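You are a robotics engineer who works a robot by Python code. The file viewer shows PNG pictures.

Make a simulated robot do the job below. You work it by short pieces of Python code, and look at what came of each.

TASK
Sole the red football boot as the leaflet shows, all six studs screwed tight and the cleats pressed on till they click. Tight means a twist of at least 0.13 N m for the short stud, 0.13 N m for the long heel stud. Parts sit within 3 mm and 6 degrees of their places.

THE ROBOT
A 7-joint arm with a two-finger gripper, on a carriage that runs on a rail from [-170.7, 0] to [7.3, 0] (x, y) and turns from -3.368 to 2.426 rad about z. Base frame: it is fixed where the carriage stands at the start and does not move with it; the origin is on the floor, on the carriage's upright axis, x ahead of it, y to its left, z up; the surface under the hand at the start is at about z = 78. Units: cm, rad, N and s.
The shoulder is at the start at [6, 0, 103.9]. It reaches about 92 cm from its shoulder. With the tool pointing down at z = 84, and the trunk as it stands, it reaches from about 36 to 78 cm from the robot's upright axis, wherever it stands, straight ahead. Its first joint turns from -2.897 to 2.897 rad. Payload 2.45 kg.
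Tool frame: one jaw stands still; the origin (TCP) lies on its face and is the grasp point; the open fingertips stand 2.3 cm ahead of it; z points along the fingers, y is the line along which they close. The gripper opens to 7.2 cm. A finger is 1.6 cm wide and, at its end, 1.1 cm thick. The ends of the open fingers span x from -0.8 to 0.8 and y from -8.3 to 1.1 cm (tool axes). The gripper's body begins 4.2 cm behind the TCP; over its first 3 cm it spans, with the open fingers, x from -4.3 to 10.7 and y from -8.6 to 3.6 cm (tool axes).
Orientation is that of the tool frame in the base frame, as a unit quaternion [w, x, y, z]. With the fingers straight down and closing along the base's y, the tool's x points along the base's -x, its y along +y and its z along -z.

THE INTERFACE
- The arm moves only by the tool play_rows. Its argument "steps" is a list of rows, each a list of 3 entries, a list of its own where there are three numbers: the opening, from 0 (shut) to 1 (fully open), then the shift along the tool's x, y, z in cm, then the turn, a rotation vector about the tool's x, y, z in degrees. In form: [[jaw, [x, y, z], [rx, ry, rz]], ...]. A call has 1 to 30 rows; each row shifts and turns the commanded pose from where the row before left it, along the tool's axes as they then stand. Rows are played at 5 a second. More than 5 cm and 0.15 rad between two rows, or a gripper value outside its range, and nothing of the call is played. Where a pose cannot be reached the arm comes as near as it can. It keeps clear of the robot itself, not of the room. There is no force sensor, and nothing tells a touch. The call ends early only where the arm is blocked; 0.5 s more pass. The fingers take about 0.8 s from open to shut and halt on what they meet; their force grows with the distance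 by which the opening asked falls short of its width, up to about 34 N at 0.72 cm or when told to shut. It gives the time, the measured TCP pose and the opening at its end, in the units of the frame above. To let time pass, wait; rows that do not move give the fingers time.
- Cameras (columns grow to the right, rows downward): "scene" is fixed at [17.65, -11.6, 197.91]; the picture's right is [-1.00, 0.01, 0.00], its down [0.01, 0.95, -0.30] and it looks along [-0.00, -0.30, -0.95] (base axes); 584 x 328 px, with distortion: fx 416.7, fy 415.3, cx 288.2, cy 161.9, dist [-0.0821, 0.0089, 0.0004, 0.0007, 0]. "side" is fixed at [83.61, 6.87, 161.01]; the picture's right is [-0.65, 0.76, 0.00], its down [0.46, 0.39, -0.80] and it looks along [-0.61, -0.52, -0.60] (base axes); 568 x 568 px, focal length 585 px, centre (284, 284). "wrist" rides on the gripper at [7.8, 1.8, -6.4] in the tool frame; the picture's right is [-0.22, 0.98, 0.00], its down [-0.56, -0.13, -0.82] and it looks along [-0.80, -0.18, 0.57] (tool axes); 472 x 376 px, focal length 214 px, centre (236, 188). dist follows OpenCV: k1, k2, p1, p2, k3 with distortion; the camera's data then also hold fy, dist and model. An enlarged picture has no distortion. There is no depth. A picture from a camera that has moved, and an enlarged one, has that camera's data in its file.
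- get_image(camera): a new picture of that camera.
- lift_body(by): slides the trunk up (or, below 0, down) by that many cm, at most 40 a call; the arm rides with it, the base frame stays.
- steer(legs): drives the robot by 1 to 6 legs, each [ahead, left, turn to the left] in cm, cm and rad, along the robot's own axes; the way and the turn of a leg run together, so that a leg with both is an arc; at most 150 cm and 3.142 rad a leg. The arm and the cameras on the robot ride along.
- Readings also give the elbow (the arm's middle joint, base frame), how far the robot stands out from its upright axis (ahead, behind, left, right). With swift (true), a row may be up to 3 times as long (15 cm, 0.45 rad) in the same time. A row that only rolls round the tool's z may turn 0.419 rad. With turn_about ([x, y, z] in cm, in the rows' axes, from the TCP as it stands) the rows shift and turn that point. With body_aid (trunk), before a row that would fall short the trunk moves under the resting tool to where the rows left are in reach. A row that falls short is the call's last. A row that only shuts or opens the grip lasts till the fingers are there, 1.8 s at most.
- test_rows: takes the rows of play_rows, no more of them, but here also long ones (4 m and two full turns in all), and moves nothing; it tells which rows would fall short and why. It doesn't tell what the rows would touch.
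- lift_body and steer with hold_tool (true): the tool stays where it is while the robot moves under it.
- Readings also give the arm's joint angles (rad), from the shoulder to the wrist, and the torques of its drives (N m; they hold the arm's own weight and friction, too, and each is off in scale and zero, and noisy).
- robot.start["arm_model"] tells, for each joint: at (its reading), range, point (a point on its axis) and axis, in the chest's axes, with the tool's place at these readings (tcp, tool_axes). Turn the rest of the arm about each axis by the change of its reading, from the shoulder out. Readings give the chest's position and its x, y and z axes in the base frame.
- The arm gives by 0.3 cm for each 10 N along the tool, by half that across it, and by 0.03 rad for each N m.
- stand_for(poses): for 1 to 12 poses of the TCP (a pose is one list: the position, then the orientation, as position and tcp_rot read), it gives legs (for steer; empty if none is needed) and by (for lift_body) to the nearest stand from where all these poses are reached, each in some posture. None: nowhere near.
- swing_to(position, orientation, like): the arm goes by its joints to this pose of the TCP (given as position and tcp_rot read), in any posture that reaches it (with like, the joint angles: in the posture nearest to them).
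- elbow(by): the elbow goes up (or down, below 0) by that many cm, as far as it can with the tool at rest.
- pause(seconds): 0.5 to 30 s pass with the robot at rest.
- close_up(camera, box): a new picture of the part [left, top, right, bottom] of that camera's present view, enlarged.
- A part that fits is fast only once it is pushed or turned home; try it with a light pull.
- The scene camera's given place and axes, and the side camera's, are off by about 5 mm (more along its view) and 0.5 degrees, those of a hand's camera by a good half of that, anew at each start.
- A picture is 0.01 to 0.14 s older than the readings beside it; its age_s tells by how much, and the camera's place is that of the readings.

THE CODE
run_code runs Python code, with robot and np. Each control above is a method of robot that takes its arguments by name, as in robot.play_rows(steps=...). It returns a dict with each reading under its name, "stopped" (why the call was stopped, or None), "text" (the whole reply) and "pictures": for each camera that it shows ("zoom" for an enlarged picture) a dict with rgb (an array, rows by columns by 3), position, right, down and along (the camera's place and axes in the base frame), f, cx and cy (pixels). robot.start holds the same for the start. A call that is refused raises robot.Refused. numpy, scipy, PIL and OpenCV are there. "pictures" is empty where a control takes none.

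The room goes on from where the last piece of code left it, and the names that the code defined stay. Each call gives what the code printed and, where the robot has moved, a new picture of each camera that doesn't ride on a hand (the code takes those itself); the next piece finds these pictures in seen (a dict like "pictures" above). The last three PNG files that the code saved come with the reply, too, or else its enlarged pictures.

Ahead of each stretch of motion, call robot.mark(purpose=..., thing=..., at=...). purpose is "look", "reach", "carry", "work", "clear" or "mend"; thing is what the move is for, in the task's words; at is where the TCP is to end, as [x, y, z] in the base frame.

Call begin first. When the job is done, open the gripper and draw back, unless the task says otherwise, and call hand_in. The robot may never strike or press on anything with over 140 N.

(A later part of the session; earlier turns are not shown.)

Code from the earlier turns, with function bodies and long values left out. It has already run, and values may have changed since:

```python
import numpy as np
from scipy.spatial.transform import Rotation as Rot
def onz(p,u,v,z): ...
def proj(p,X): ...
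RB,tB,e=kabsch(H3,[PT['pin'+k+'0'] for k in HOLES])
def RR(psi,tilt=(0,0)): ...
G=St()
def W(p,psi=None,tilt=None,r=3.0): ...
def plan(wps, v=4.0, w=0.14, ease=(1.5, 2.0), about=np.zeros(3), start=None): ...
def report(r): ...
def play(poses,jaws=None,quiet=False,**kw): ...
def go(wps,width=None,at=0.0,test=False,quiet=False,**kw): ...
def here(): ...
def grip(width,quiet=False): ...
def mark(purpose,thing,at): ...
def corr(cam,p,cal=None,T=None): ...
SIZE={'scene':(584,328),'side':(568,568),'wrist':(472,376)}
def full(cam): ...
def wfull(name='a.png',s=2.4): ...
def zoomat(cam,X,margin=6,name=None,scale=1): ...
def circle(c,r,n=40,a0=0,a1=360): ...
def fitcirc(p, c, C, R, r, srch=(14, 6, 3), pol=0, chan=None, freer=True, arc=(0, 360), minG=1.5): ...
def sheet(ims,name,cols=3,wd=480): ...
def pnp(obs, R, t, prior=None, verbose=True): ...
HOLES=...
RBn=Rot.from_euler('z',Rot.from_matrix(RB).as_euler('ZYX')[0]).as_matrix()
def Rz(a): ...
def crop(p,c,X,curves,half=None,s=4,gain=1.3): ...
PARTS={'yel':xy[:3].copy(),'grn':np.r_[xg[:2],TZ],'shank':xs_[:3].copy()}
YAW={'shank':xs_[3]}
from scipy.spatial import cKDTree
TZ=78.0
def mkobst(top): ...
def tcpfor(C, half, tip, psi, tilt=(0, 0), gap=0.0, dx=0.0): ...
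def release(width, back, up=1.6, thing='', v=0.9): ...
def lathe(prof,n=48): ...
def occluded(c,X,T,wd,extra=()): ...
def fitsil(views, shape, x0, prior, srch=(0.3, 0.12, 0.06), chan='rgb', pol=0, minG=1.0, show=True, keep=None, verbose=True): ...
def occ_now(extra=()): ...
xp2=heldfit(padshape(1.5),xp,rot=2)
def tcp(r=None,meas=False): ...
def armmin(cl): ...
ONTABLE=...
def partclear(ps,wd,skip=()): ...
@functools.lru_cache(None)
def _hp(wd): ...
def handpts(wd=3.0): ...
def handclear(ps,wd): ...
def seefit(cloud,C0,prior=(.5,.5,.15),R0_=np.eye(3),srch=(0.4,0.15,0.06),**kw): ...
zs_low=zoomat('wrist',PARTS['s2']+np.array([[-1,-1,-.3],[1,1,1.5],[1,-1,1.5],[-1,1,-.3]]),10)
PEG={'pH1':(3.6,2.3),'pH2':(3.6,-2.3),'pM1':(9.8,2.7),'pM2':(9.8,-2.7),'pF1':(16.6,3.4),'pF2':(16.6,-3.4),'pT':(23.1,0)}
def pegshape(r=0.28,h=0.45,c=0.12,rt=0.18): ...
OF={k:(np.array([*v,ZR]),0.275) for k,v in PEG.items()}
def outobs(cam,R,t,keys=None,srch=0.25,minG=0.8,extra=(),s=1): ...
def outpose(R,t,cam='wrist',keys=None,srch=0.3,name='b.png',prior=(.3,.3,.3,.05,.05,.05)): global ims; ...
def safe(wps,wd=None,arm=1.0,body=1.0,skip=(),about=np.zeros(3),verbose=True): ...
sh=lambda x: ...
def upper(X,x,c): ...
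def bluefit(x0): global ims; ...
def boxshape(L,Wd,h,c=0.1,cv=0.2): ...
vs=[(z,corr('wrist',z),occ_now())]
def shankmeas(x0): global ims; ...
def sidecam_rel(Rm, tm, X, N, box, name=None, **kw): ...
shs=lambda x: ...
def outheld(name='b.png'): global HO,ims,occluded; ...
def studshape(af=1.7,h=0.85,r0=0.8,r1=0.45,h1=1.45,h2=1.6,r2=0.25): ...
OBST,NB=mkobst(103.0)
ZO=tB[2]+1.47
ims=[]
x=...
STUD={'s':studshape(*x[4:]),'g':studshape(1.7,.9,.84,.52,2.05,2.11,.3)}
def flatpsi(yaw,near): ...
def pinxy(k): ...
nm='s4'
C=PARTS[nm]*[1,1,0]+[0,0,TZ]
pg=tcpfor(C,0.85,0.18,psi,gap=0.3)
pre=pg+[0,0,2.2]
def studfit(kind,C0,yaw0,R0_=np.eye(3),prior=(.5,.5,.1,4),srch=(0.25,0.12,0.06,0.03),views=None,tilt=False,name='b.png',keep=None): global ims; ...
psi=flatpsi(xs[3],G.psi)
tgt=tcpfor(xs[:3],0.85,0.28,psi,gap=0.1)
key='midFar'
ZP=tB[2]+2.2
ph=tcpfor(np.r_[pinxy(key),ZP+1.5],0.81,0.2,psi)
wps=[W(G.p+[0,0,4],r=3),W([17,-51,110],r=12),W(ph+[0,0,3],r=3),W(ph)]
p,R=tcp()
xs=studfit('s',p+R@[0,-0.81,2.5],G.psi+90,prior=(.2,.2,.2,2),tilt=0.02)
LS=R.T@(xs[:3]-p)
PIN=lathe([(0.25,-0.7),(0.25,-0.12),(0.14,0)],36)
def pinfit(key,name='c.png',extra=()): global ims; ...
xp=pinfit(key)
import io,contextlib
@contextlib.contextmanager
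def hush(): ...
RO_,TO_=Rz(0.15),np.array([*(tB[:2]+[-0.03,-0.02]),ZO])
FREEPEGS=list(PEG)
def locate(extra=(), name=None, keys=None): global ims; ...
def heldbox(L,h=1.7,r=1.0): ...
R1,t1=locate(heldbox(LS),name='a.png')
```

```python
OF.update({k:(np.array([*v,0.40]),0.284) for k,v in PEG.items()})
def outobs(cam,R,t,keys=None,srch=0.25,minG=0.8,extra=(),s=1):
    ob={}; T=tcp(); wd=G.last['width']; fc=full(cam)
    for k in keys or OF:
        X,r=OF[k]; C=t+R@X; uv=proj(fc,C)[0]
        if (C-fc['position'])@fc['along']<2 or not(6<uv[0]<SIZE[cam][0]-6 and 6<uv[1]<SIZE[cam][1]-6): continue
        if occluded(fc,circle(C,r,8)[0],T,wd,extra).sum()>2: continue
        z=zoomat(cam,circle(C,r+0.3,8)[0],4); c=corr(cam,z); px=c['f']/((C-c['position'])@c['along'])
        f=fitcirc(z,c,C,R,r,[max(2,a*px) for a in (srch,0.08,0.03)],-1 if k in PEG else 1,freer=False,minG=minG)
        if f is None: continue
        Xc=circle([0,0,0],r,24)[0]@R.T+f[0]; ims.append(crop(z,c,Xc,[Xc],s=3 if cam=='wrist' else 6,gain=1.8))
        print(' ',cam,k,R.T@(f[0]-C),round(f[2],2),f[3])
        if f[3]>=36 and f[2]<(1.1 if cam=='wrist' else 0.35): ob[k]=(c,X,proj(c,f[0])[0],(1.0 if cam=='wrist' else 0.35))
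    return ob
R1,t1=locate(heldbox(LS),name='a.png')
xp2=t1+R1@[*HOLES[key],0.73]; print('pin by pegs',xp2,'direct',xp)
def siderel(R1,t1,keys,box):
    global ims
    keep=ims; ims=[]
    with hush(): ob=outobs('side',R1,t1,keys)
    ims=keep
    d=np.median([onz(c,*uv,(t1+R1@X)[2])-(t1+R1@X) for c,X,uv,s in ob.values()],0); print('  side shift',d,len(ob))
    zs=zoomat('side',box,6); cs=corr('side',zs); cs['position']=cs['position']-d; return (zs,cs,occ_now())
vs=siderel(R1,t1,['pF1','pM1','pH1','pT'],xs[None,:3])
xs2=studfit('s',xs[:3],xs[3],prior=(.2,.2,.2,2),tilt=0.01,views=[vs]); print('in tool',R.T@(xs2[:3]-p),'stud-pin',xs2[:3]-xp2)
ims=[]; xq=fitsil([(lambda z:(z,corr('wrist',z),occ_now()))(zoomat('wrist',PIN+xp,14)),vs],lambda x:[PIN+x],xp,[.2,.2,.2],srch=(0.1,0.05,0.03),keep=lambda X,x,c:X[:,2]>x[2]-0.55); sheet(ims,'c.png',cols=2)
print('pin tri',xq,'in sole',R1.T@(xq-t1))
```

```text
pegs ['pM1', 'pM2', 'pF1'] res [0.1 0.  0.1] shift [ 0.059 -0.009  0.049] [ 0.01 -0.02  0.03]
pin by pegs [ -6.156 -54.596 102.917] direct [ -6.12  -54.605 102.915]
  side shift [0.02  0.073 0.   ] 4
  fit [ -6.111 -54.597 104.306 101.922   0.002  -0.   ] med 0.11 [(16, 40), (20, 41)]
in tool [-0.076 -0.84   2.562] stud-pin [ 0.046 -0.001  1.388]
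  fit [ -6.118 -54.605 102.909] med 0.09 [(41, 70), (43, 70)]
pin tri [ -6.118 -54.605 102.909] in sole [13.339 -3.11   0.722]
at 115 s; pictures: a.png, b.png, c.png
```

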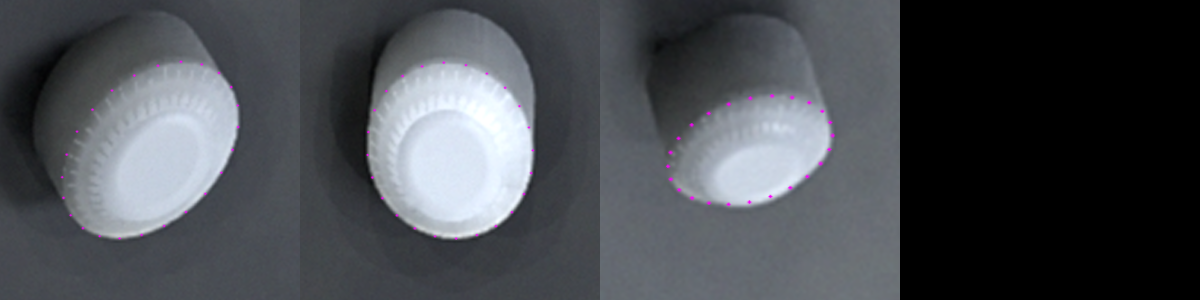

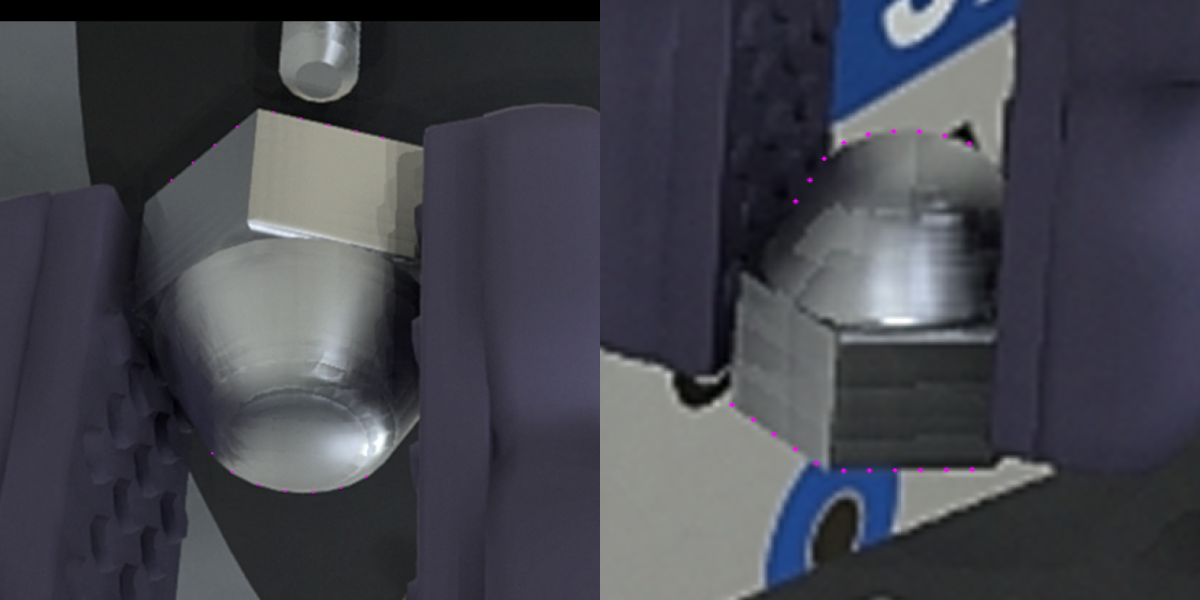

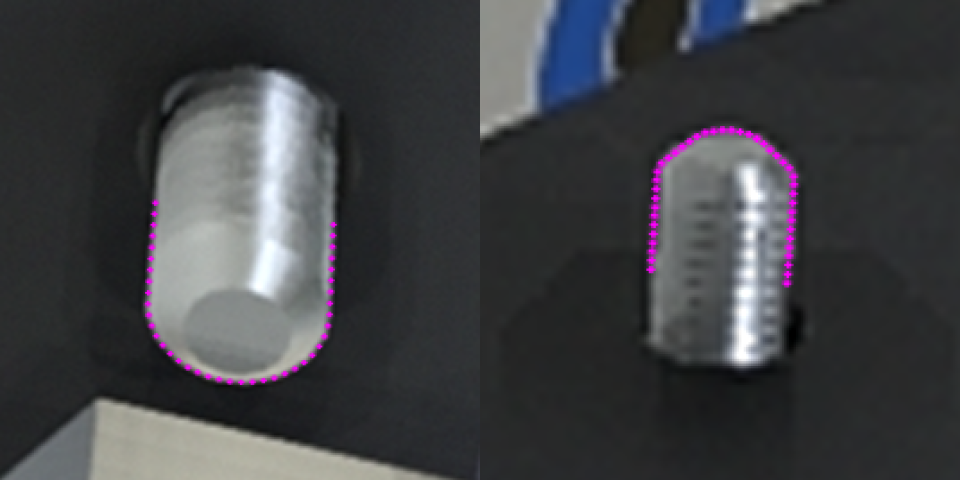

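```python
LS=R.T@(xs2[:3]-p)
def studstate(kind,key,L,name='b.png',verbose=True):
    p,R=tcp(); R1,t1=locate(heldbox(L,2.2))
    x=studfit(kind,p+R@L,G.psi+90,prior=(.04,.04,.1,4),name=name,srch=(0.12,0.06,0.03))
    rel=R1.T@(x[:3]-t1)-[*HOLES[key],0]; pm=tcp(meas=True)[0]
    print('  stud-hole',rel,'in tool',R.T@(x[:3]-p),'twist in hand',round(x[3]-G.psi-90,1),'fk dev',np.round(pm-G.p,2)); return rel,x
go([W(G.p+[0,0,-1.2],r=0),W(G.p+[0,0,-1.75])],v=0.45,ease=(1,3))
rel,x=studstate('s',key,LS)
```

```text
t 116.7 pos [ -6.35 -53.83 105.06] err [-0.   -0.04 -0.06] rot err [ 0.    0.   -0.19] w 1.62 stopped None
   q [1.539, 0.602, -0.401, 1.518, -0.096, 1.264, -2.545] tq [0.6, -22.67, -2.4, -9.08, 0.03, -0.21, 0.06] elbow [5.28, -25.83, 135.21] chest [0.03, -0.08, 103.91]
  pegs ['pM1', 'pM2', 'pF1'] res [0.1 0.1 0.1] shift [0.052 0.01  0.08 ] [-0.01 -0.02  0.03]
  fit [ -6.112 -54.598 102.556 101.93 ] med 0.06 [(16, 40)]
  stud-hole [ 0.051 -0.022  0.337] in tool [-0.075 -0.841  2.563] twist in hand 0.7 fk dev [ 0.   -0.06 -0.1 ]
at 117 s; pictures: scene, side, b.png
```

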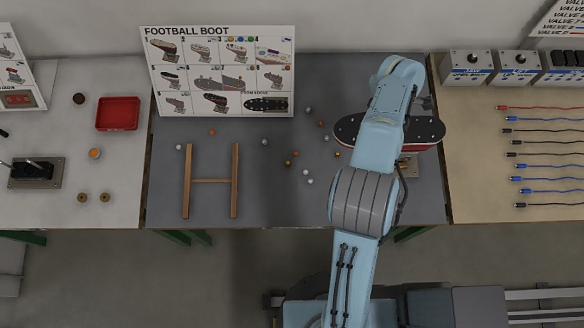

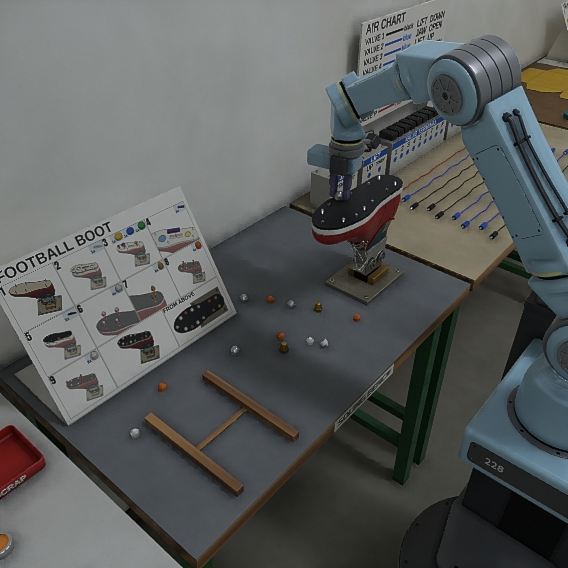

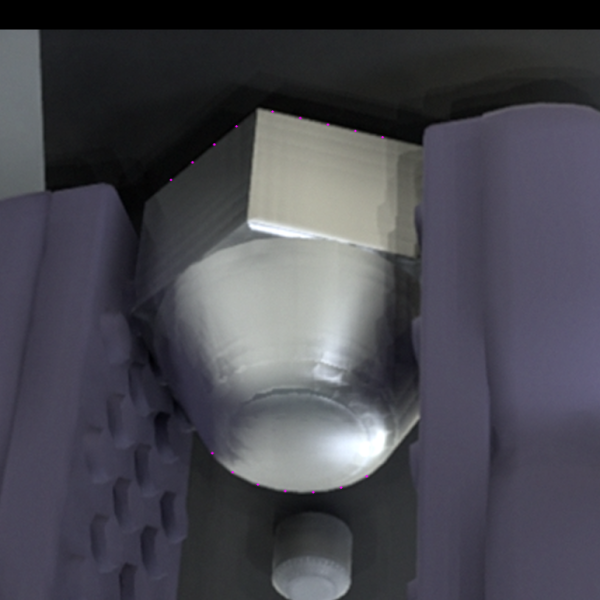

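```python
go([W(G.p+[0,0,-0.35])],v=0.25)
rel,x=studstate('s',key,LS)
```

```text
t 117.5 pos [ -6.39 -53.8  104.86] err [-0.04 -0.01  0.09] rot err [-0.13  0.1  -0.19] w 1.62 stopped None
   q [1.539, 0.604, -0.401, 1.522, -0.093, 1.255, -2.543] tq [-0.87, -20.2, -1.62, -7.27, 0.27, 0.02, 0.14] elbow [5.34, -25.68, 135.63] chest [0.02, -0.05, 103.92]
  pegs ['pM2', 'pF1'] res [0.  0.1] shift [ 0.05  -0.008 -0.136] [-0.01  0.02 -0.  ]
  fit [ -6.119 -54.602 102.201 101.939] med 0.06 [(16, 40)]
  stud-hole [ 0.048 -0.008  0.198] in tool [-0.072 -0.841  2.568] twist in hand 0.7 fk dev [-0.04 -0.05  0.03]
at 118 s; pictures: scene, side, b.png
```

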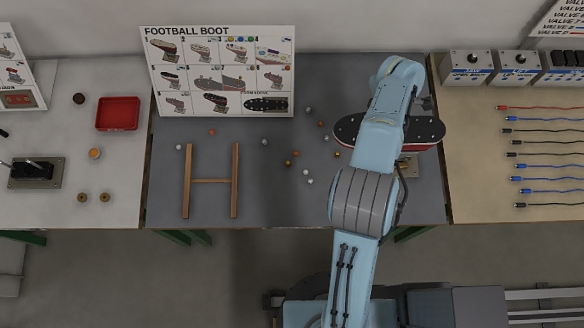

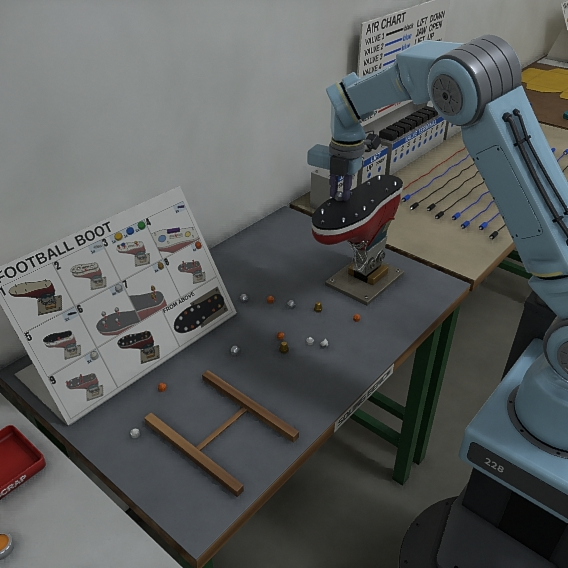

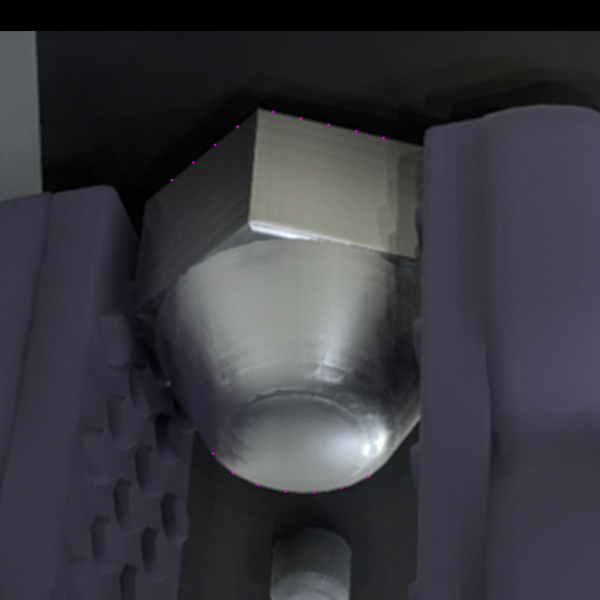

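```python
def roll(deg,about,step=20,width=None,quiet=False,ramp=True):
    # deg>0: clockwise seen from above, about the tool point 'about'
    n=int(np.ceil(abs(deg)/step))+(1 if ramp and abs(deg)>2*step else 0); wts=np.ones(n)
    if ramp and abs(deg)>2*step: wts[0]=wts[-1]=0.5
    a=wts/wts.sum()*deg; jaw=G.jaw if width is None else width/7.2
    r=robot.play_rows(steps=[[jaw,[0,0,0],[0,0,float(d)]] for d in a],turn_about=[float(v) for v in about])
    R=RR(G.psi,G.tilt); Cw=G.p+R@about; G.psi-=deg; G.p=Cw-RR(G.psi,G.tilt)@about; G.jaw=jaw; G.last=r
    G.log.append((G.p.copy(),G.psi,G.tilt.copy(),{k:v for k,v in r.items() if k!='pictures'}))
    if r['stopped'] or 'short' in r['text']: print('!!',r['text']); report(r); raise RuntimeError('stopped')
    if not quiet: report(r); print('   allow',r.get("joints allow a turn about the tool's z of"))
    return r
AB=np.array([-0.06,-0.825,0])
mark('work','short stud',G.p)
roll(120,AB)
rel,x=studstate('s',key,LS)
```

```text
Traceback (most recent call last):
  File "code81", line 15, in <module>
    roll(120,AB)
    ~~~~^^^^^^^^
  File "code81", line 7, in roll
    r=robot.play_rows(steps=[[jaw,[0,0,0],[0,0,float(d)]] for d in a],turn_about=[float(v) for v in about])
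Refused: row 2 steps farther than a row can; nothing moved
at 118 s; pictures: scene, side
```

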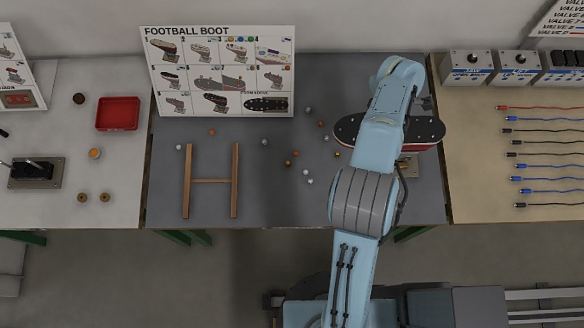

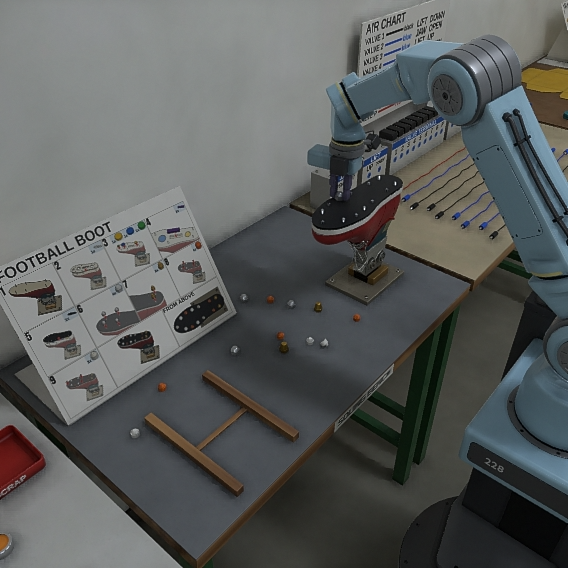

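```python
def turn(deg,about,dz=0.0,w=0.147,ease=(1,1),quiet=False):
    Cw=G.p+RR(G.psi,G.tilt)@about
    return go([W(Cw+[0,0,dz],G.psi-deg)],about=about,w=w,ease=ease,quiet=quiet)
r=turn(120,AB)
print(r.get("joints allow a turn about the tool's z of"))
rel,x=studstate('s',key,LS)
```

```text
t 121.2 pos [ -5.43 -54.81 104.83] err [-0.1  -0.02  0.06] rot err [ 0.09  0.07 -0.17] w 1.62 stopped None
   q [1.213, 0.792, -0.986, 1.485, 0.257, 1.463, -0.808] tq [-1.05, -20.95, -4.81, -9.68, 0.74, -0.25, 0.07] elbow [13.73, -29.72, 131.01] chest [-0.02, 0.04, 103.92]
[5.061, -3.142]
  pegs ['pH1', 'pH2', 'pM1', 'pF2'] res [0.3 0.2 0.3 0.2] shift [ 0.041  0.012 -0.129] [ 0.03  0.07 -0.03]
  fit [ -6.155 -54.586 102.201 -18.432] med 0.05 [(16, 40)]
  stud-hole [ 0.024 -0.008  0.199] in tool [-0.075 -0.846  2.569] twist in hand 0.4 fk dev [-0.05 -0.07  0.06]
at 121 s; pictures: scene, side, b.png
```

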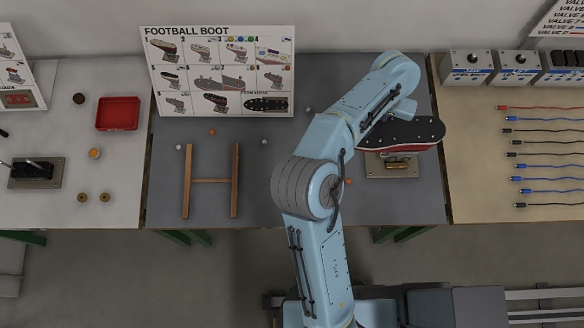

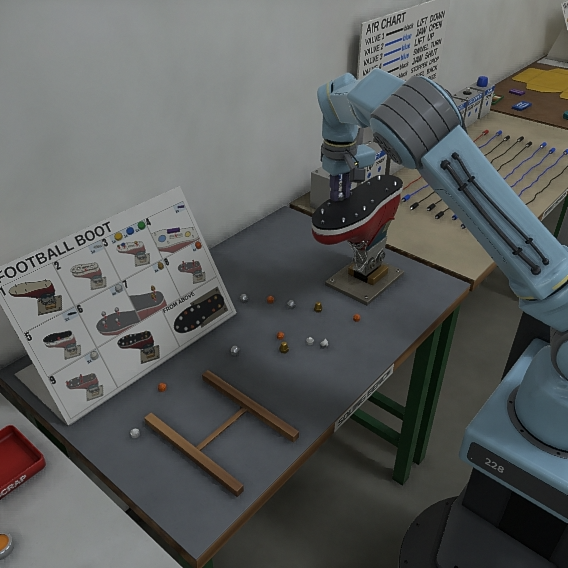

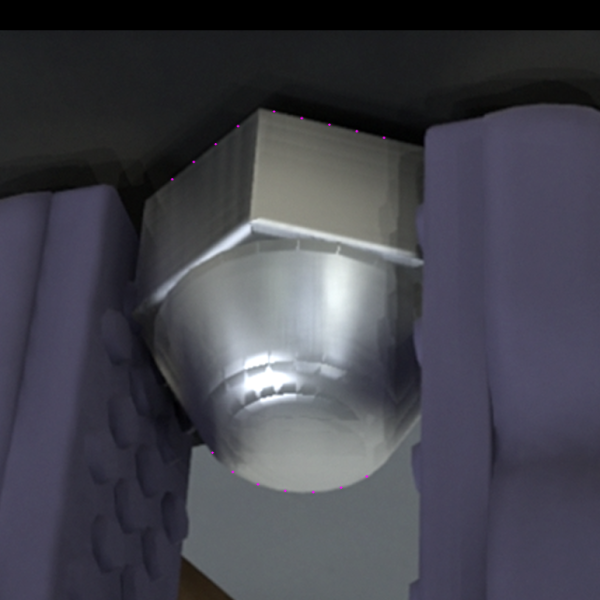

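```python
r=turn(120,AB)
print(r.get("joints allow a turn about the tool's z of"))
rel,x=studstate('s',key,LS)
zs=zoomat('side',x[None,:3],6,name='a.png',scale=1.6)
```

```text
t 124.6 pos [ -6.76 -55.23 104.74] err [-0.05 -0.06 -0.03] rot err [ 0.16 -0.2   0.02] w 1.62 stopped None
   q [1.122, 1.141, -1.543, 1.454, 0.506, 1.951, 0.78] tq [-0.31, -21.67, -8.0, -4.9, 0.74, 0.04, 0.11] elbow [18.47, -35.0, 120.72] chest [0.06, 0.1, 103.75]
[2.967, -5.061]
  pegs ['pH2', 'pM2', 'pF1', 'pF2'] res [0.1 0.3 0.5 0.6] shift [ 0.088  0.041 -0.082] [ 0.15  0.02 -0.23]
  fit [  -6.117  -54.551  102.21  -138.294] med 0.09 [(16, 39)]
  stud-hole [0.02  0.001 0.159] in tool [-0.08  -0.845  2.562] twist in hand 0.5 fk dev [-0.07 -0.06  0.09]
at 125 s; pictures: scene, side, b.png, a.png
```

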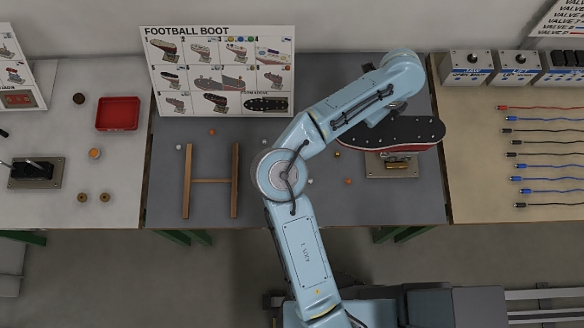

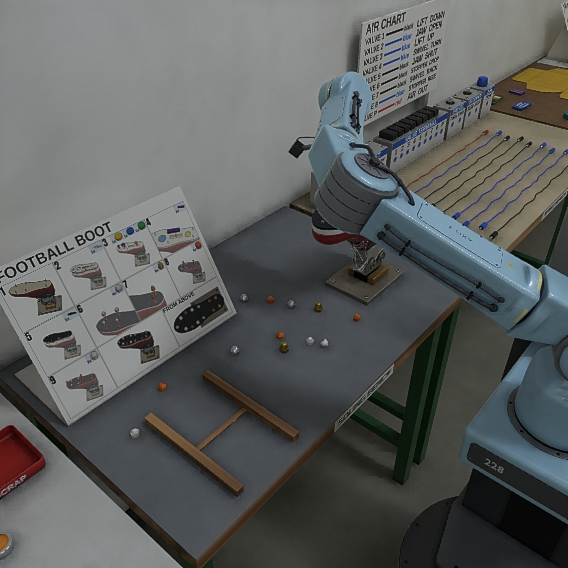

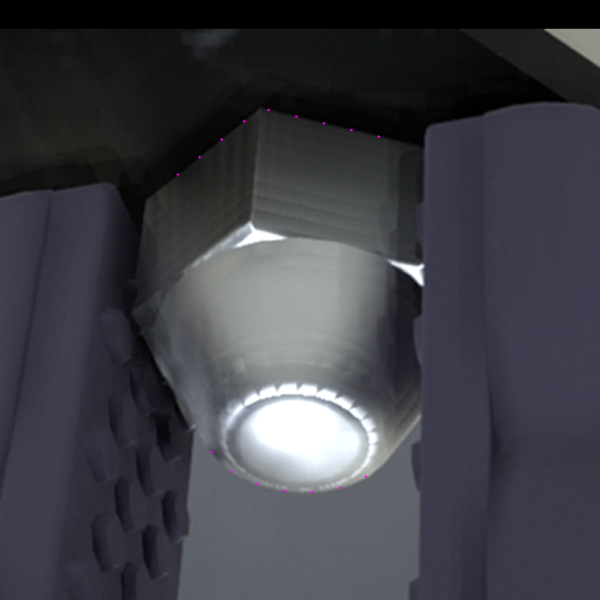

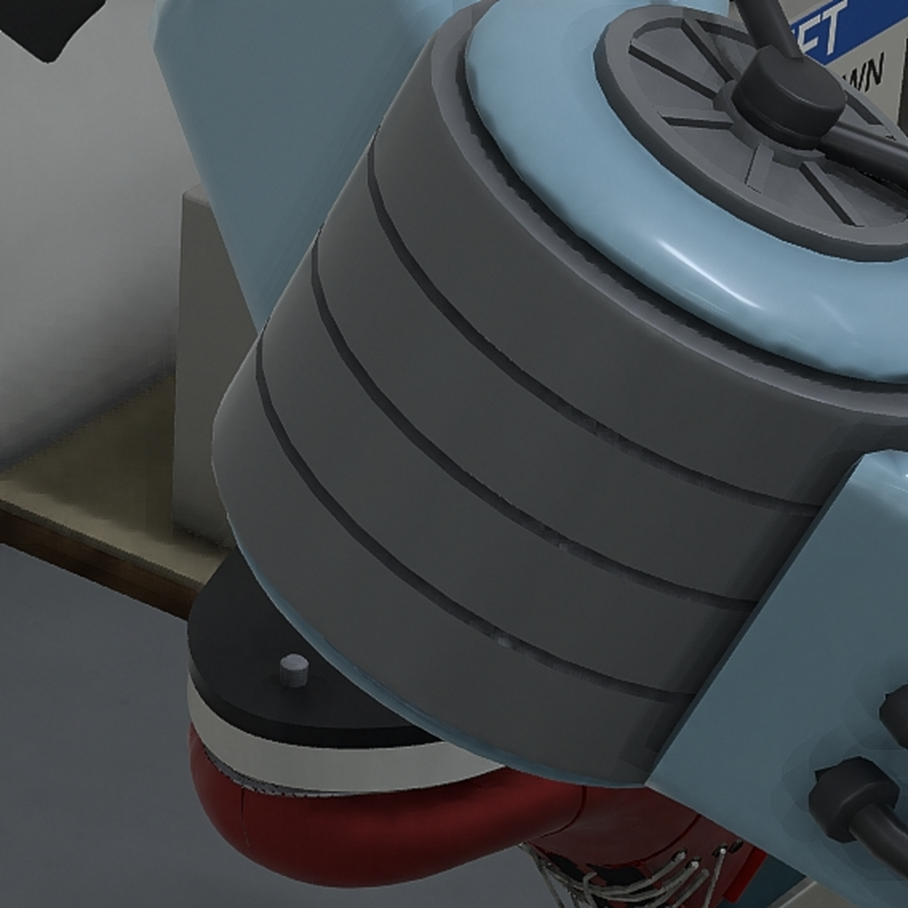

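```python
Cw=G.p+RR(G.psi,G.tilt)@AB
for d in (60,120,160):
    try: safe([W(Cw,G.psi-d)],about=AB)
    except RuntimeError as e: print(d,e)
safe([W(Cw,G.psi-120)],about=AB,verbose=False)
r=turn(120,AB)
print(r.get("joints allow a turn about the tool's z of"))
rel,x=studstate('s',key,LS)
```

```text
n 14 {'fing': (0.0, 2)} q [ 1.13  1.33 -1.79  1.49  0.52  2.27  1.54] lim [1.73 0.73 0.77 1.07 2.33 0.59 1.46]
   parts {}
  n 27 {'fing': (0.0, 1)} q [ 1.16  1.48 -1.99  1.52  0.38  2.65  2.26] lim [1.7  0.58 0.57 1.04 2.33 0.21 0.74]
   parts {}
  n 35 {'fing': (0.0, 1)} q [ 1.17  1.53 -2.07  1.53  0.2   2.91  2.72] lim [ 1.69  0.53  0.49  1.04  2.33 -0.05  0.28]
   parts {}
160 too close
t 128.2 pos [ -6.43 -53.79 104.77] err [-0.08 -0.    0.  ] rot err [-0.09 -0.24 -0.07] w 1.62 stopped None
   q [1.14, 1.422, -1.92, 1.522, 0.452, 2.496, 2.398] tq [-0.96, -23.45, -9.12, -2.54, 0.75, 0.52, 0.13] elbow [19.7, -37.76, 111.1] chest [-0.05, 0.13, 103.87]
[0.873, -6.283]
  pegs ['pM1', 'pM2', 'pF1'] res [0.2 0.2 0.2] shift [ 0.086 -0.001 -0.056] [ 0.06 -0.03 -0.04]
  fit [  -6.106  -54.6    102.223 -258.674] med 0.06 [(16, 40)]
  stud-hole [ 0.029 -0.011  0.144] in tool [-0.072 -0.838  2.547] twist in hand 0.1 fk dev [-0.09 -0.02 -0.01]
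at 128 s; pictures: scene, side, b.png
```

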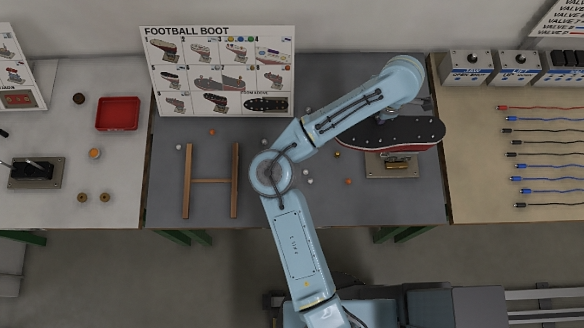

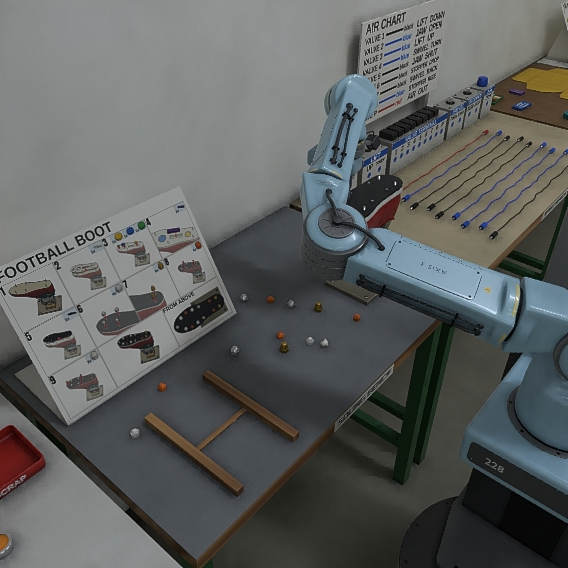

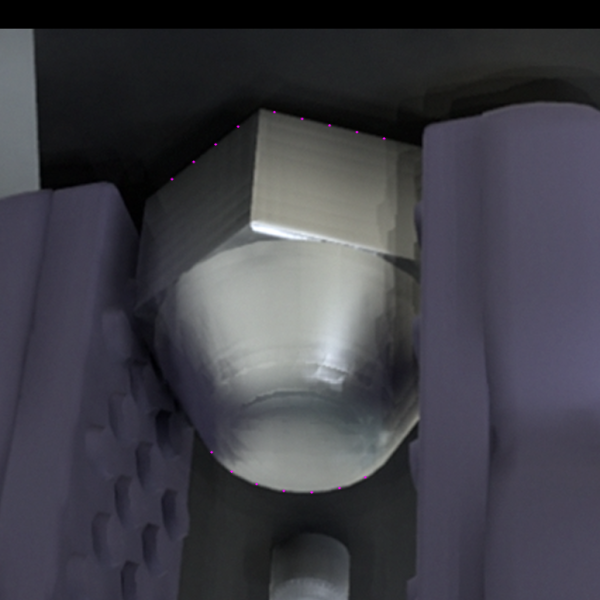

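```python
def torows(poses,jaws):
    p=G.p;R=RR(G.psi,G.tilt);rows=[]
    for (p1,psi,t),j in zip(poses,jaws):
        R1=RR(psi,t);rows.append([float(np.clip(j,0,1)),[round(float(x),6) for x in R.T@(p1-p)],[round(float(x),6) for x in np.degrees(Rot.from_matrix(R.T@R1).as_rotvec())]]);p,R=p1,R1
    return rows
def unwind(C,zgrip,psi1,rise,half=0.825,dx=0.06,gap=0.35,wopen=2.5,wgrip=1.15,close=True):
    # let go of the stud whose axis is at C, spin back above it to psi1 and grip it again with the TCP at height zgrip
    R=RR(G.psi); p1=G.p+R@[0,gap,0]; top=p1+[0,0,rise]; z2=np.zeros(2)
    ps=[here(),(p1+[0,0,0.1],G.psi,z2),(p1+[0,0,rise*0.6],G.psi,z2),(top,G.psi,z2)]
    d=psi1-G.psi; n=int(np.ceil(abs(d)/23.5))+1; wts=np.ones(n); wts[[0,-1]]=0.5
    ps+=[(top,G.psi+a,z2) for a in np.cumsum(wts)/wts.sum()*d]
    R1=RR(psi1); g=np.r_[C[:2],zgrip]+R1@[dx,half,0]; o=g+R1@[0,gap,0]
    ps+=[(np.r_[o[:2],top[2]-0.1],psi1,z2),(np.r_[o[:2],(top[2]+zgrip)/2],psi1,z2),(o+[0,0,0.15],psi1,z2),(o,psi1,z2)]
    js=[wopen/7.2]*len(ps)
    if close: ps+=[(g,psi1,z2),(g,psi1,z2)]; js+=[wopen/7.2,wgrip/7.2]
    return play(ps,js)
Cw=G.p+RR(G.psi,G.tilt)@AB; print(Cw,G.psi)
CAX=np.array([-6.12,-54.60])
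r=unwind(CAX,ZO+0.05+0.35+2.3,G.psi+360,1.7)
print(r.get("joints allow a turn about the tool's z of"))
rel,x=studstate('s',key,np.array([-0.06,-0.83,2.55]))
```

```text
[ -6.129 -54.585 104.768] -348.7904370949786
t 134.6 pos [ -6.16 -53.72 104.9 ] err [0.18 0.08 0.06] rot err [ 0.23  0.02 -0.19] w 1.62 stopped None
   q [1.644, 0.586, -0.234, 1.52, -0.197, 1.243, -2.449] tq [0.18, -22.31, -0.99, -10.82, 0.13, -0.48, 0.08] elbow [3.16, -25.34, 135.85] chest [-0.04, 0.13, 103.89]
[6.283, -1.047]
  pegs ['pM1', 'pM2', 'pF1'] res [0.1 0.  0.1] shift [-0.086 -0.041 -0.001] [ 0.   -0.02 -0.  ]
  fit [ -6.286 -54.632 102.292 101.064] med 0.04 [(17, 40)]
  stud-hole [ 0.017 -0.004  0.155] in tool [ 0.108 -0.835  2.543] twist in hand -0.1 fk dev [ 0.07  0.01 -0.04]
at 135 s; pictures: scene, side, b.png
```

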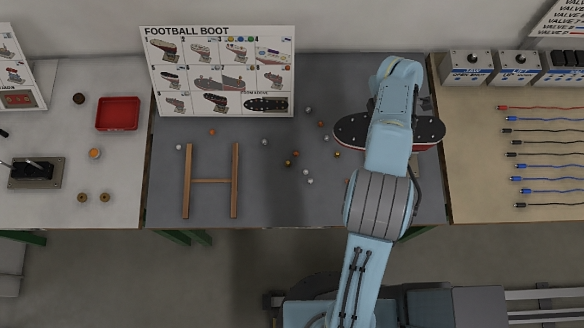

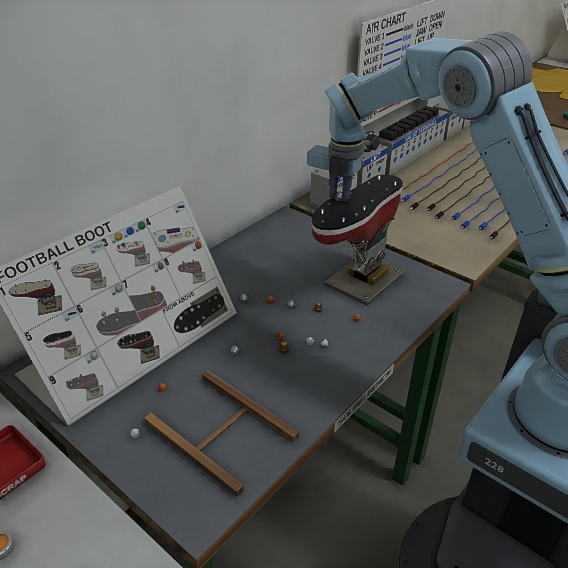

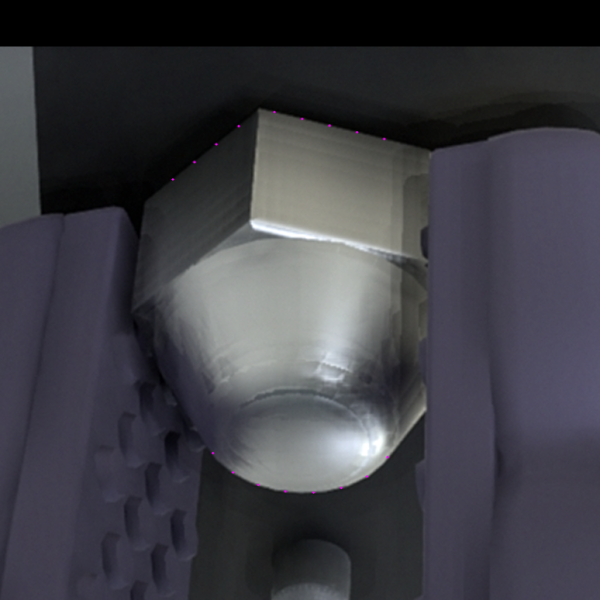

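```python
def screw(deg,about,C,dz=0.0,w=0.147,ease=(1,1),quiet=False):
    Cw=G.p+RR(G.psi,G.tilt)@about; f=min(1,50/deg)
    wps=[W([*C,Cw[2]+dz*f],G.psi-deg*f,r=0)]+([W([*C,Cw[2]+dz],G.psi-deg)] if f<1 else [])
    safe(wps,about=about,verbose=False)
    return go(wps,about=about,w=w,ease=ease,quiet=quiet)
LS=np.array([0.108,-0.835,2.543]); AB=np.array([0.1,-0.825,0]); CAX=np.array([-6.15,-54.59])
screw(180,AB,CAX,-0.08); rel,x=studstate('s',key,LS)
screw(180,AB,CAX,-0.04); rel,x=studstate('s',key,LS)
```

```text
t 139.6 pos [ -6.13 -55.47 104.72] err [-0.04 -0.05 -0.04] rot err [ 0.09  0.24 -0.07] w 1.62 stopped None
   q [1.187, 0.876, -1.121, 1.454, 0.335, 1.562, 0.12] tq [-0.13, -22.66, -7.39, -8.71, 0.35, -0.17, 0.09] elbow [14.56, -31.23, 128.76] chest [-0.05, 0.13, 103.9]
  pegs ['pM1', 'pF1', 'pF2'] res [0.7 0.3 0.2] shift [ 0.042  0.027 -0.046] [ 0.05  0.08 -0.09]
  fit [ -6.148 -54.571 102.212 -78.654] med 0.05 [(17, 39)]
  stud-hole [ 0.034 -0.013  0.122] in tool [ 0.11  -0.837  2.548] twist in hand 0.1 fk dev [-0.07 -0.04 -0.05]
t 144.6 pos [ -6.31 -53.78 104.74] err [-0.1  -0.02  0.02] rot err [ 0.35 -0.08 -0.19] w 1.62 stopped None
   q [1.127, 1.398, -1.89, 1.52, 0.466, 2.436, 2.45] tq [-0.8, -25.27, -9.83, -3.13, 0.61, 0.49, 0.15] elbow [19.69, -37.24, 111.84] chest [0.03, 0.07, 103.68]
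  pegs ['pM1', 'pM2', 'pF1'] res [0.2 0.3 0.2] shift [ 0.053  0.007 -0.043] [ 0.07 -0.05 -0.07]
  fit [  -6.149  -54.587  102.161 -258.827] med 0.06 [(17, 40)]
  stud-hole [ 0.02  -0.006  0.07 ] in tool [ 0.103 -0.835  2.553] twist in hand -0.0 fk dev [-0.03 -0.05  0.06]
at 145 s; pictures: scene, side, b.png
```

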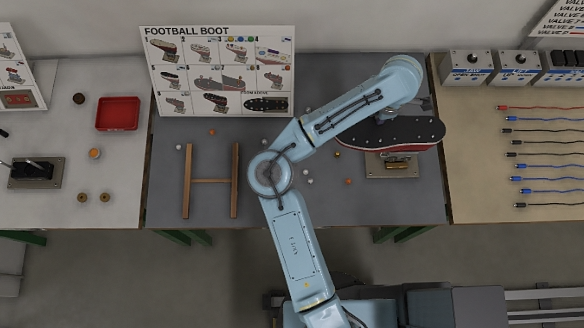

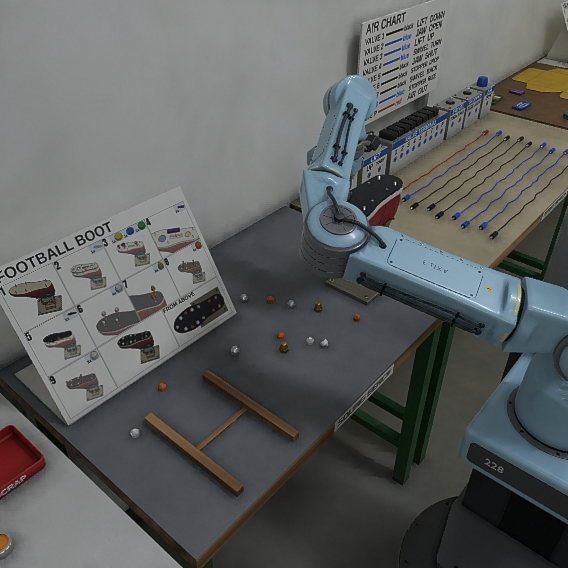

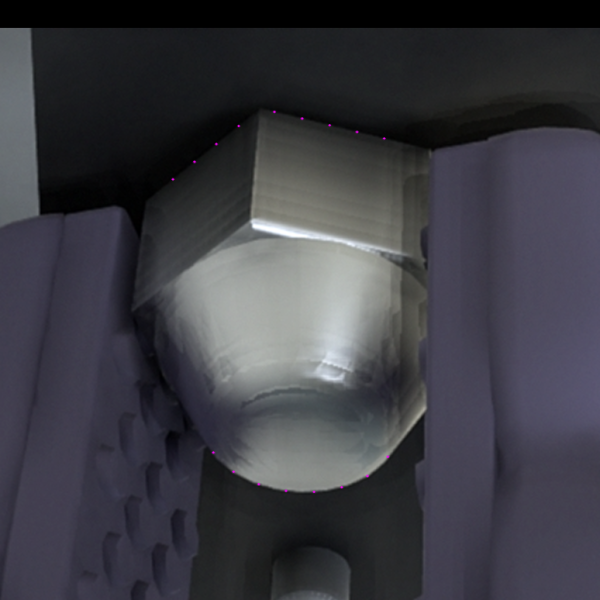

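```python
r=unwind(CAX,ZO+0.05+0.3+2.3,G.psi+360,1.7,dx=-0.02)
rel,x=studstate('s',key,np.array([0.08,-0.83,2.55])); p,R=tcp(); LS=R.T@(x[:3]-p); AB=np.array([LS[0],-0.825,0])
screw(150,AB,CAX,-0.07); rel,x=studstate('s',key,LS)
tot=150
while tot<360:
    r=screw(25,AB,CAX,-0.005,ease=(0.5,0.5),quiet=True); tot+=25
    e=np.degrees(Rot.from_matrix(tcp()[1]@RR(G.psi).T).as_rotvec())[2]
    print(tot,'tq7',r['joint torques'][6],'w',r['width'],'yaw lag',round(e,2))
    if r['joint torques'][6]>0.27 or r['width']>1.645: break
rel,x=studstate('s',key,LS)
```

```text
t 151.0 pos [ -6.42 -53.84 104.85] err [-0.13 -0.06  0.06] rot err [ 0.34  0.03 -0.3 ] w 1.62 stopped None
   q [1.662, 0.585, -0.209, 1.518, -0.215, 1.243, -2.436] tq [-0.33, -22.43, -0.41, -10.64, 0.52, -0.38, 0.1] elbow [2.9, -25.38, 135.64] chest [-0.03, 0.02, 103.99]
  pegs ['pM1', 'pM2', 'pF1'] res [0.3 0.3 0.4] shift [ 0.114  0.015 -0.056] [ 0.08 -0.09 -0.02]
  fit [ -6.084 -54.578 102.153 100.928] med 0.1 [(16, 40)]
  stud-hole [ 0.02  -0.007  0.074] in tool [-0.051 -0.841  2.63 ] twist in hand -0.3 fk dev [-0.16 -0.06 -0.  ]
t 155.2 pos [ -5.62 -55.23 104.79] err [-0.05 -0.05  0.07] rot err [ 0.08 -0.21 -0.35] w 1.62 stopped None
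   q [1.241, 0.784, -0.944, 1.468, 0.236, 1.457, -0.262] tq [-1.02, -23.53, -5.66, -10.72, 0.67, -0.19, 0.12] elbow [12.7, -29.73, 130.87] chest [0.1, -0.02, 103.82]
  pegs ['pM1', 'pF1', 'pF2'] res [0.3 0.2 0.3] shift [ 0.054  0.029 -0.089] [-0.05  0.   -0.  ]
  fit [ -6.147 -54.566 102.085 -48.971] med 0.03 [(16, 40)]
  stud-hole [ 0.016 -0.008  0.032] in tool [-0.049 -0.844  2.632] twist in hand -0.2 fk dev [-0.01 -0.05  0.05]
175 tq7 0.13 w 1.62 yaw lag -0.04
200 tq7 0.1 w 1.62 yaw lag -0.05
225 tq7 0.13 w 1.62 yaw lag -0.01
250 tq7 0.14 w 1.62 yaw lag 0.02
275 tq7 0.15 w 1.62 yaw lag 0.23
300 tq7 0.18 w 1.62 yaw lag -0.06
325 tq7 0.12 w 1.62 yaw lag -0.19
350 tq7 0.24 w 1.62 yaw lag 0.12
375 tq7 0.38 w 1.62 yaw lag 0.41
  pegs ['pM1', 'pM2', 'pF1'] res [0.5 0.6 0.6] shift [ 0.056 -0.01  -0.118] [ 0.13 -0.06  0.01]
  fit [  -6.134  -54.606  102.011 -269.778] med 0.13 [(16, 39)]
  stud-hole [ 0.026 -0.01  -0.001] in tool [-0.061 -0.846  2.661] twist in hand 4.0 fk dev [-0.08 -0.02 -0.03]
at 165 s; pictures: scene, side, b.png
```

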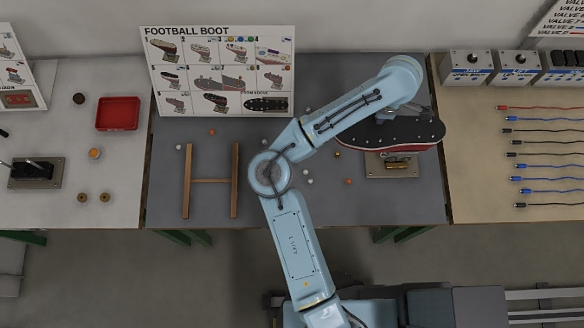

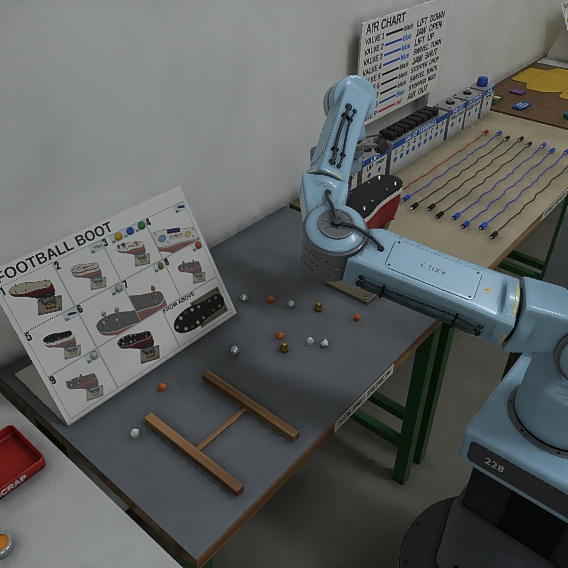

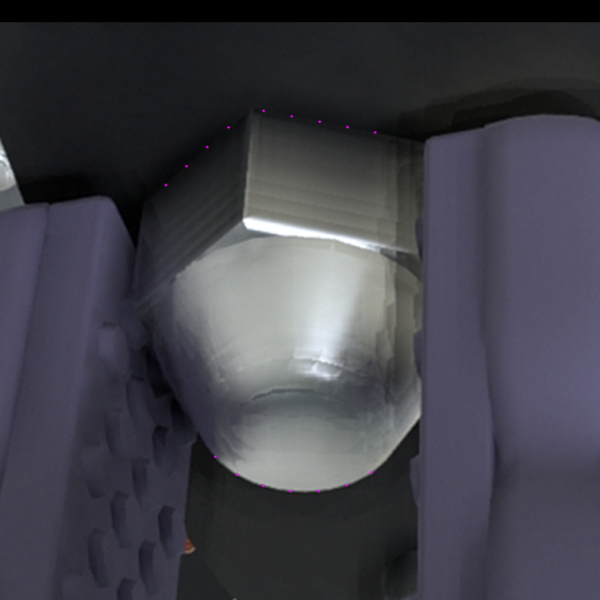

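```python
STUDS={'midFar':'s'}
def mkobst2():
    global OBST
    T,nb=mkobst(102.9); P=[T.data]
    for k,kind in STUDS.items():
        P.append(np.vstack(STUD[kind])[::3]+np.r_[pinxy(k),ZO])
    OBST=cKDTree(np.vstack(P))
mkobst2()
def letgo(thing,width=2.5,gap=0.35,up=1.2):
    ps,js,s=release(width,gap,up,thing); ps[1]=(ps[1][0]+[0,0,0.1],*ps[1][1:]); ps.append((s[0]+[0,0,up],s[1],s[2])); return play(ps,[width/7.2]*3,quiet=True)
def reach_stud(nm,psinear,via,thing='short stud',hover=2.2):
    psi=flatpsi(YAW[nm],psinear); C=PARTS[nm]*[1,1,0]+[0,0,TZ]
    pg=tcpfor(C,0.85,0.28,psi,gap=0.3); pre=pg+[0,0,hover]
    wps=via(pre,psi)+[W(pre,psi,(0,0))]
    safe(wps+[W(pg)],2.5,skip=[nm]); print('rows',len(plan(wps,v=3.8,w=0.147)))
    mark('reach',thing,pg); go(wps,width=2.5,at=0.3,v=3.8,w=0.147)
    return studfit(nm[0],C,YAW[nm])
letgo('short stud')
xs=reach_stud('s3',-190,lambda pre,psi:[W(G.p+[0,0,3],G.psi+12,r=2),W([17,-53,108],(G.psi+psi)/2,r=12),W(pre+[0,0,7],psi-15,r=4)])
```

```text
n 39 {'body': (5.5, 38), 'fing': (1.2, 0)} q [ 0.71  1.47 -1.27  1.39  0.96  1.54  0.94] lim [1.74 0.59 0.66 1.01 1.9  0.4  0.39]
   parts {}
rows 22
t 171.3 pos [ 23.13 -58.53  82.99] err [ 0.01 -0.02  0.21] rot err [ 0.13  0.1  -0.13] w 2.55 stopped None
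   q [0.705, 1.433, -1.29, 1.389, 0.908, 1.581, 0.935] tq [0.74, -26.99, -10.15, -2.8, -0.1, 0.08, 0.14] elbow [34.52, -28.74, 108.27] chest [0.01, 0.09, 103.83]
  fit [ 23.48  -57.277  77.68   11.768] med 0.38 [(37, 38)]
at 171 s; pictures: scene, side, b.png
```

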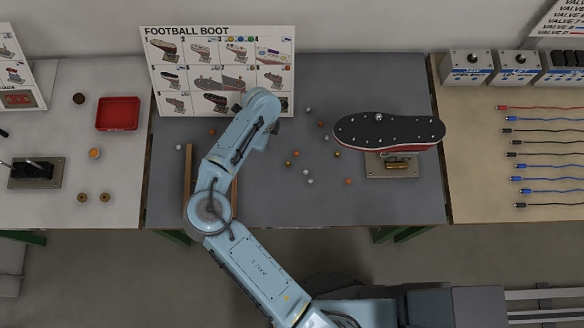

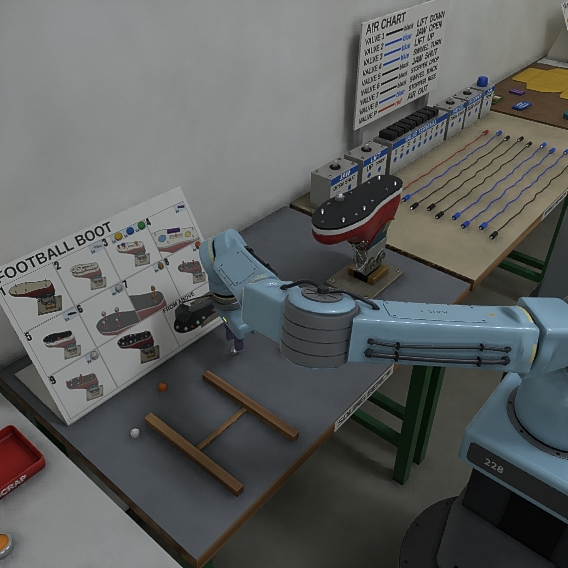

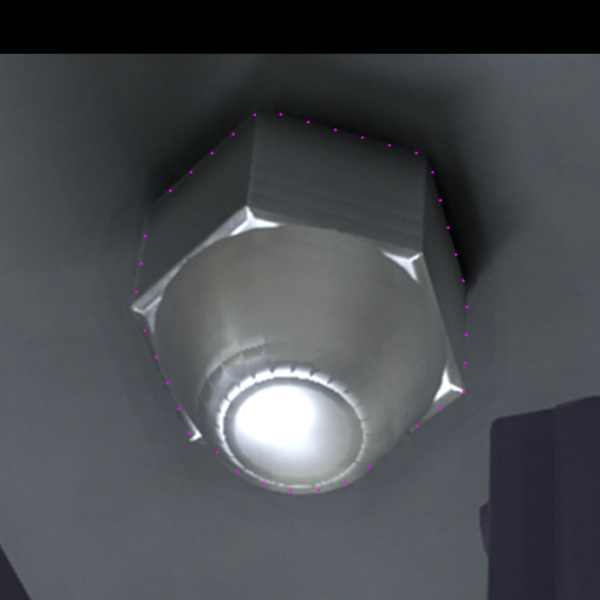

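```python
dev=tcp(meas=True)[0]-G.p; print('dev',dev)
nm='s3'
for z0 in (78.0,77.9):
    xs=studfit('s',np.r_[PARTS[nm][:2],z0],YAW[nm],prior=(.5,.5,.01,4),srch=(0.15,0.08,0.04,0.03),name='a.png' if z0==78 else 'b.png')
xs=studfit('s',xs[:3],xs[3],prior=(.5,.5,.1,4),srch=(0.03,0.02),name='c.png')
```

```text
dev [-0.035 -0.102  0.239]
  fit [ 23.532 -57.31   77.769  12.585] med 0.15 [(37, 38)]
  fit [ 23.529 -57.309  77.764  12.502] med 0.18 [(36, 38)]
  fit [ 23.527 -57.31   77.764  12.644] med 0.13 [(36, 38)]
at 171 s; pictures: a.png, b.png, c.png
```

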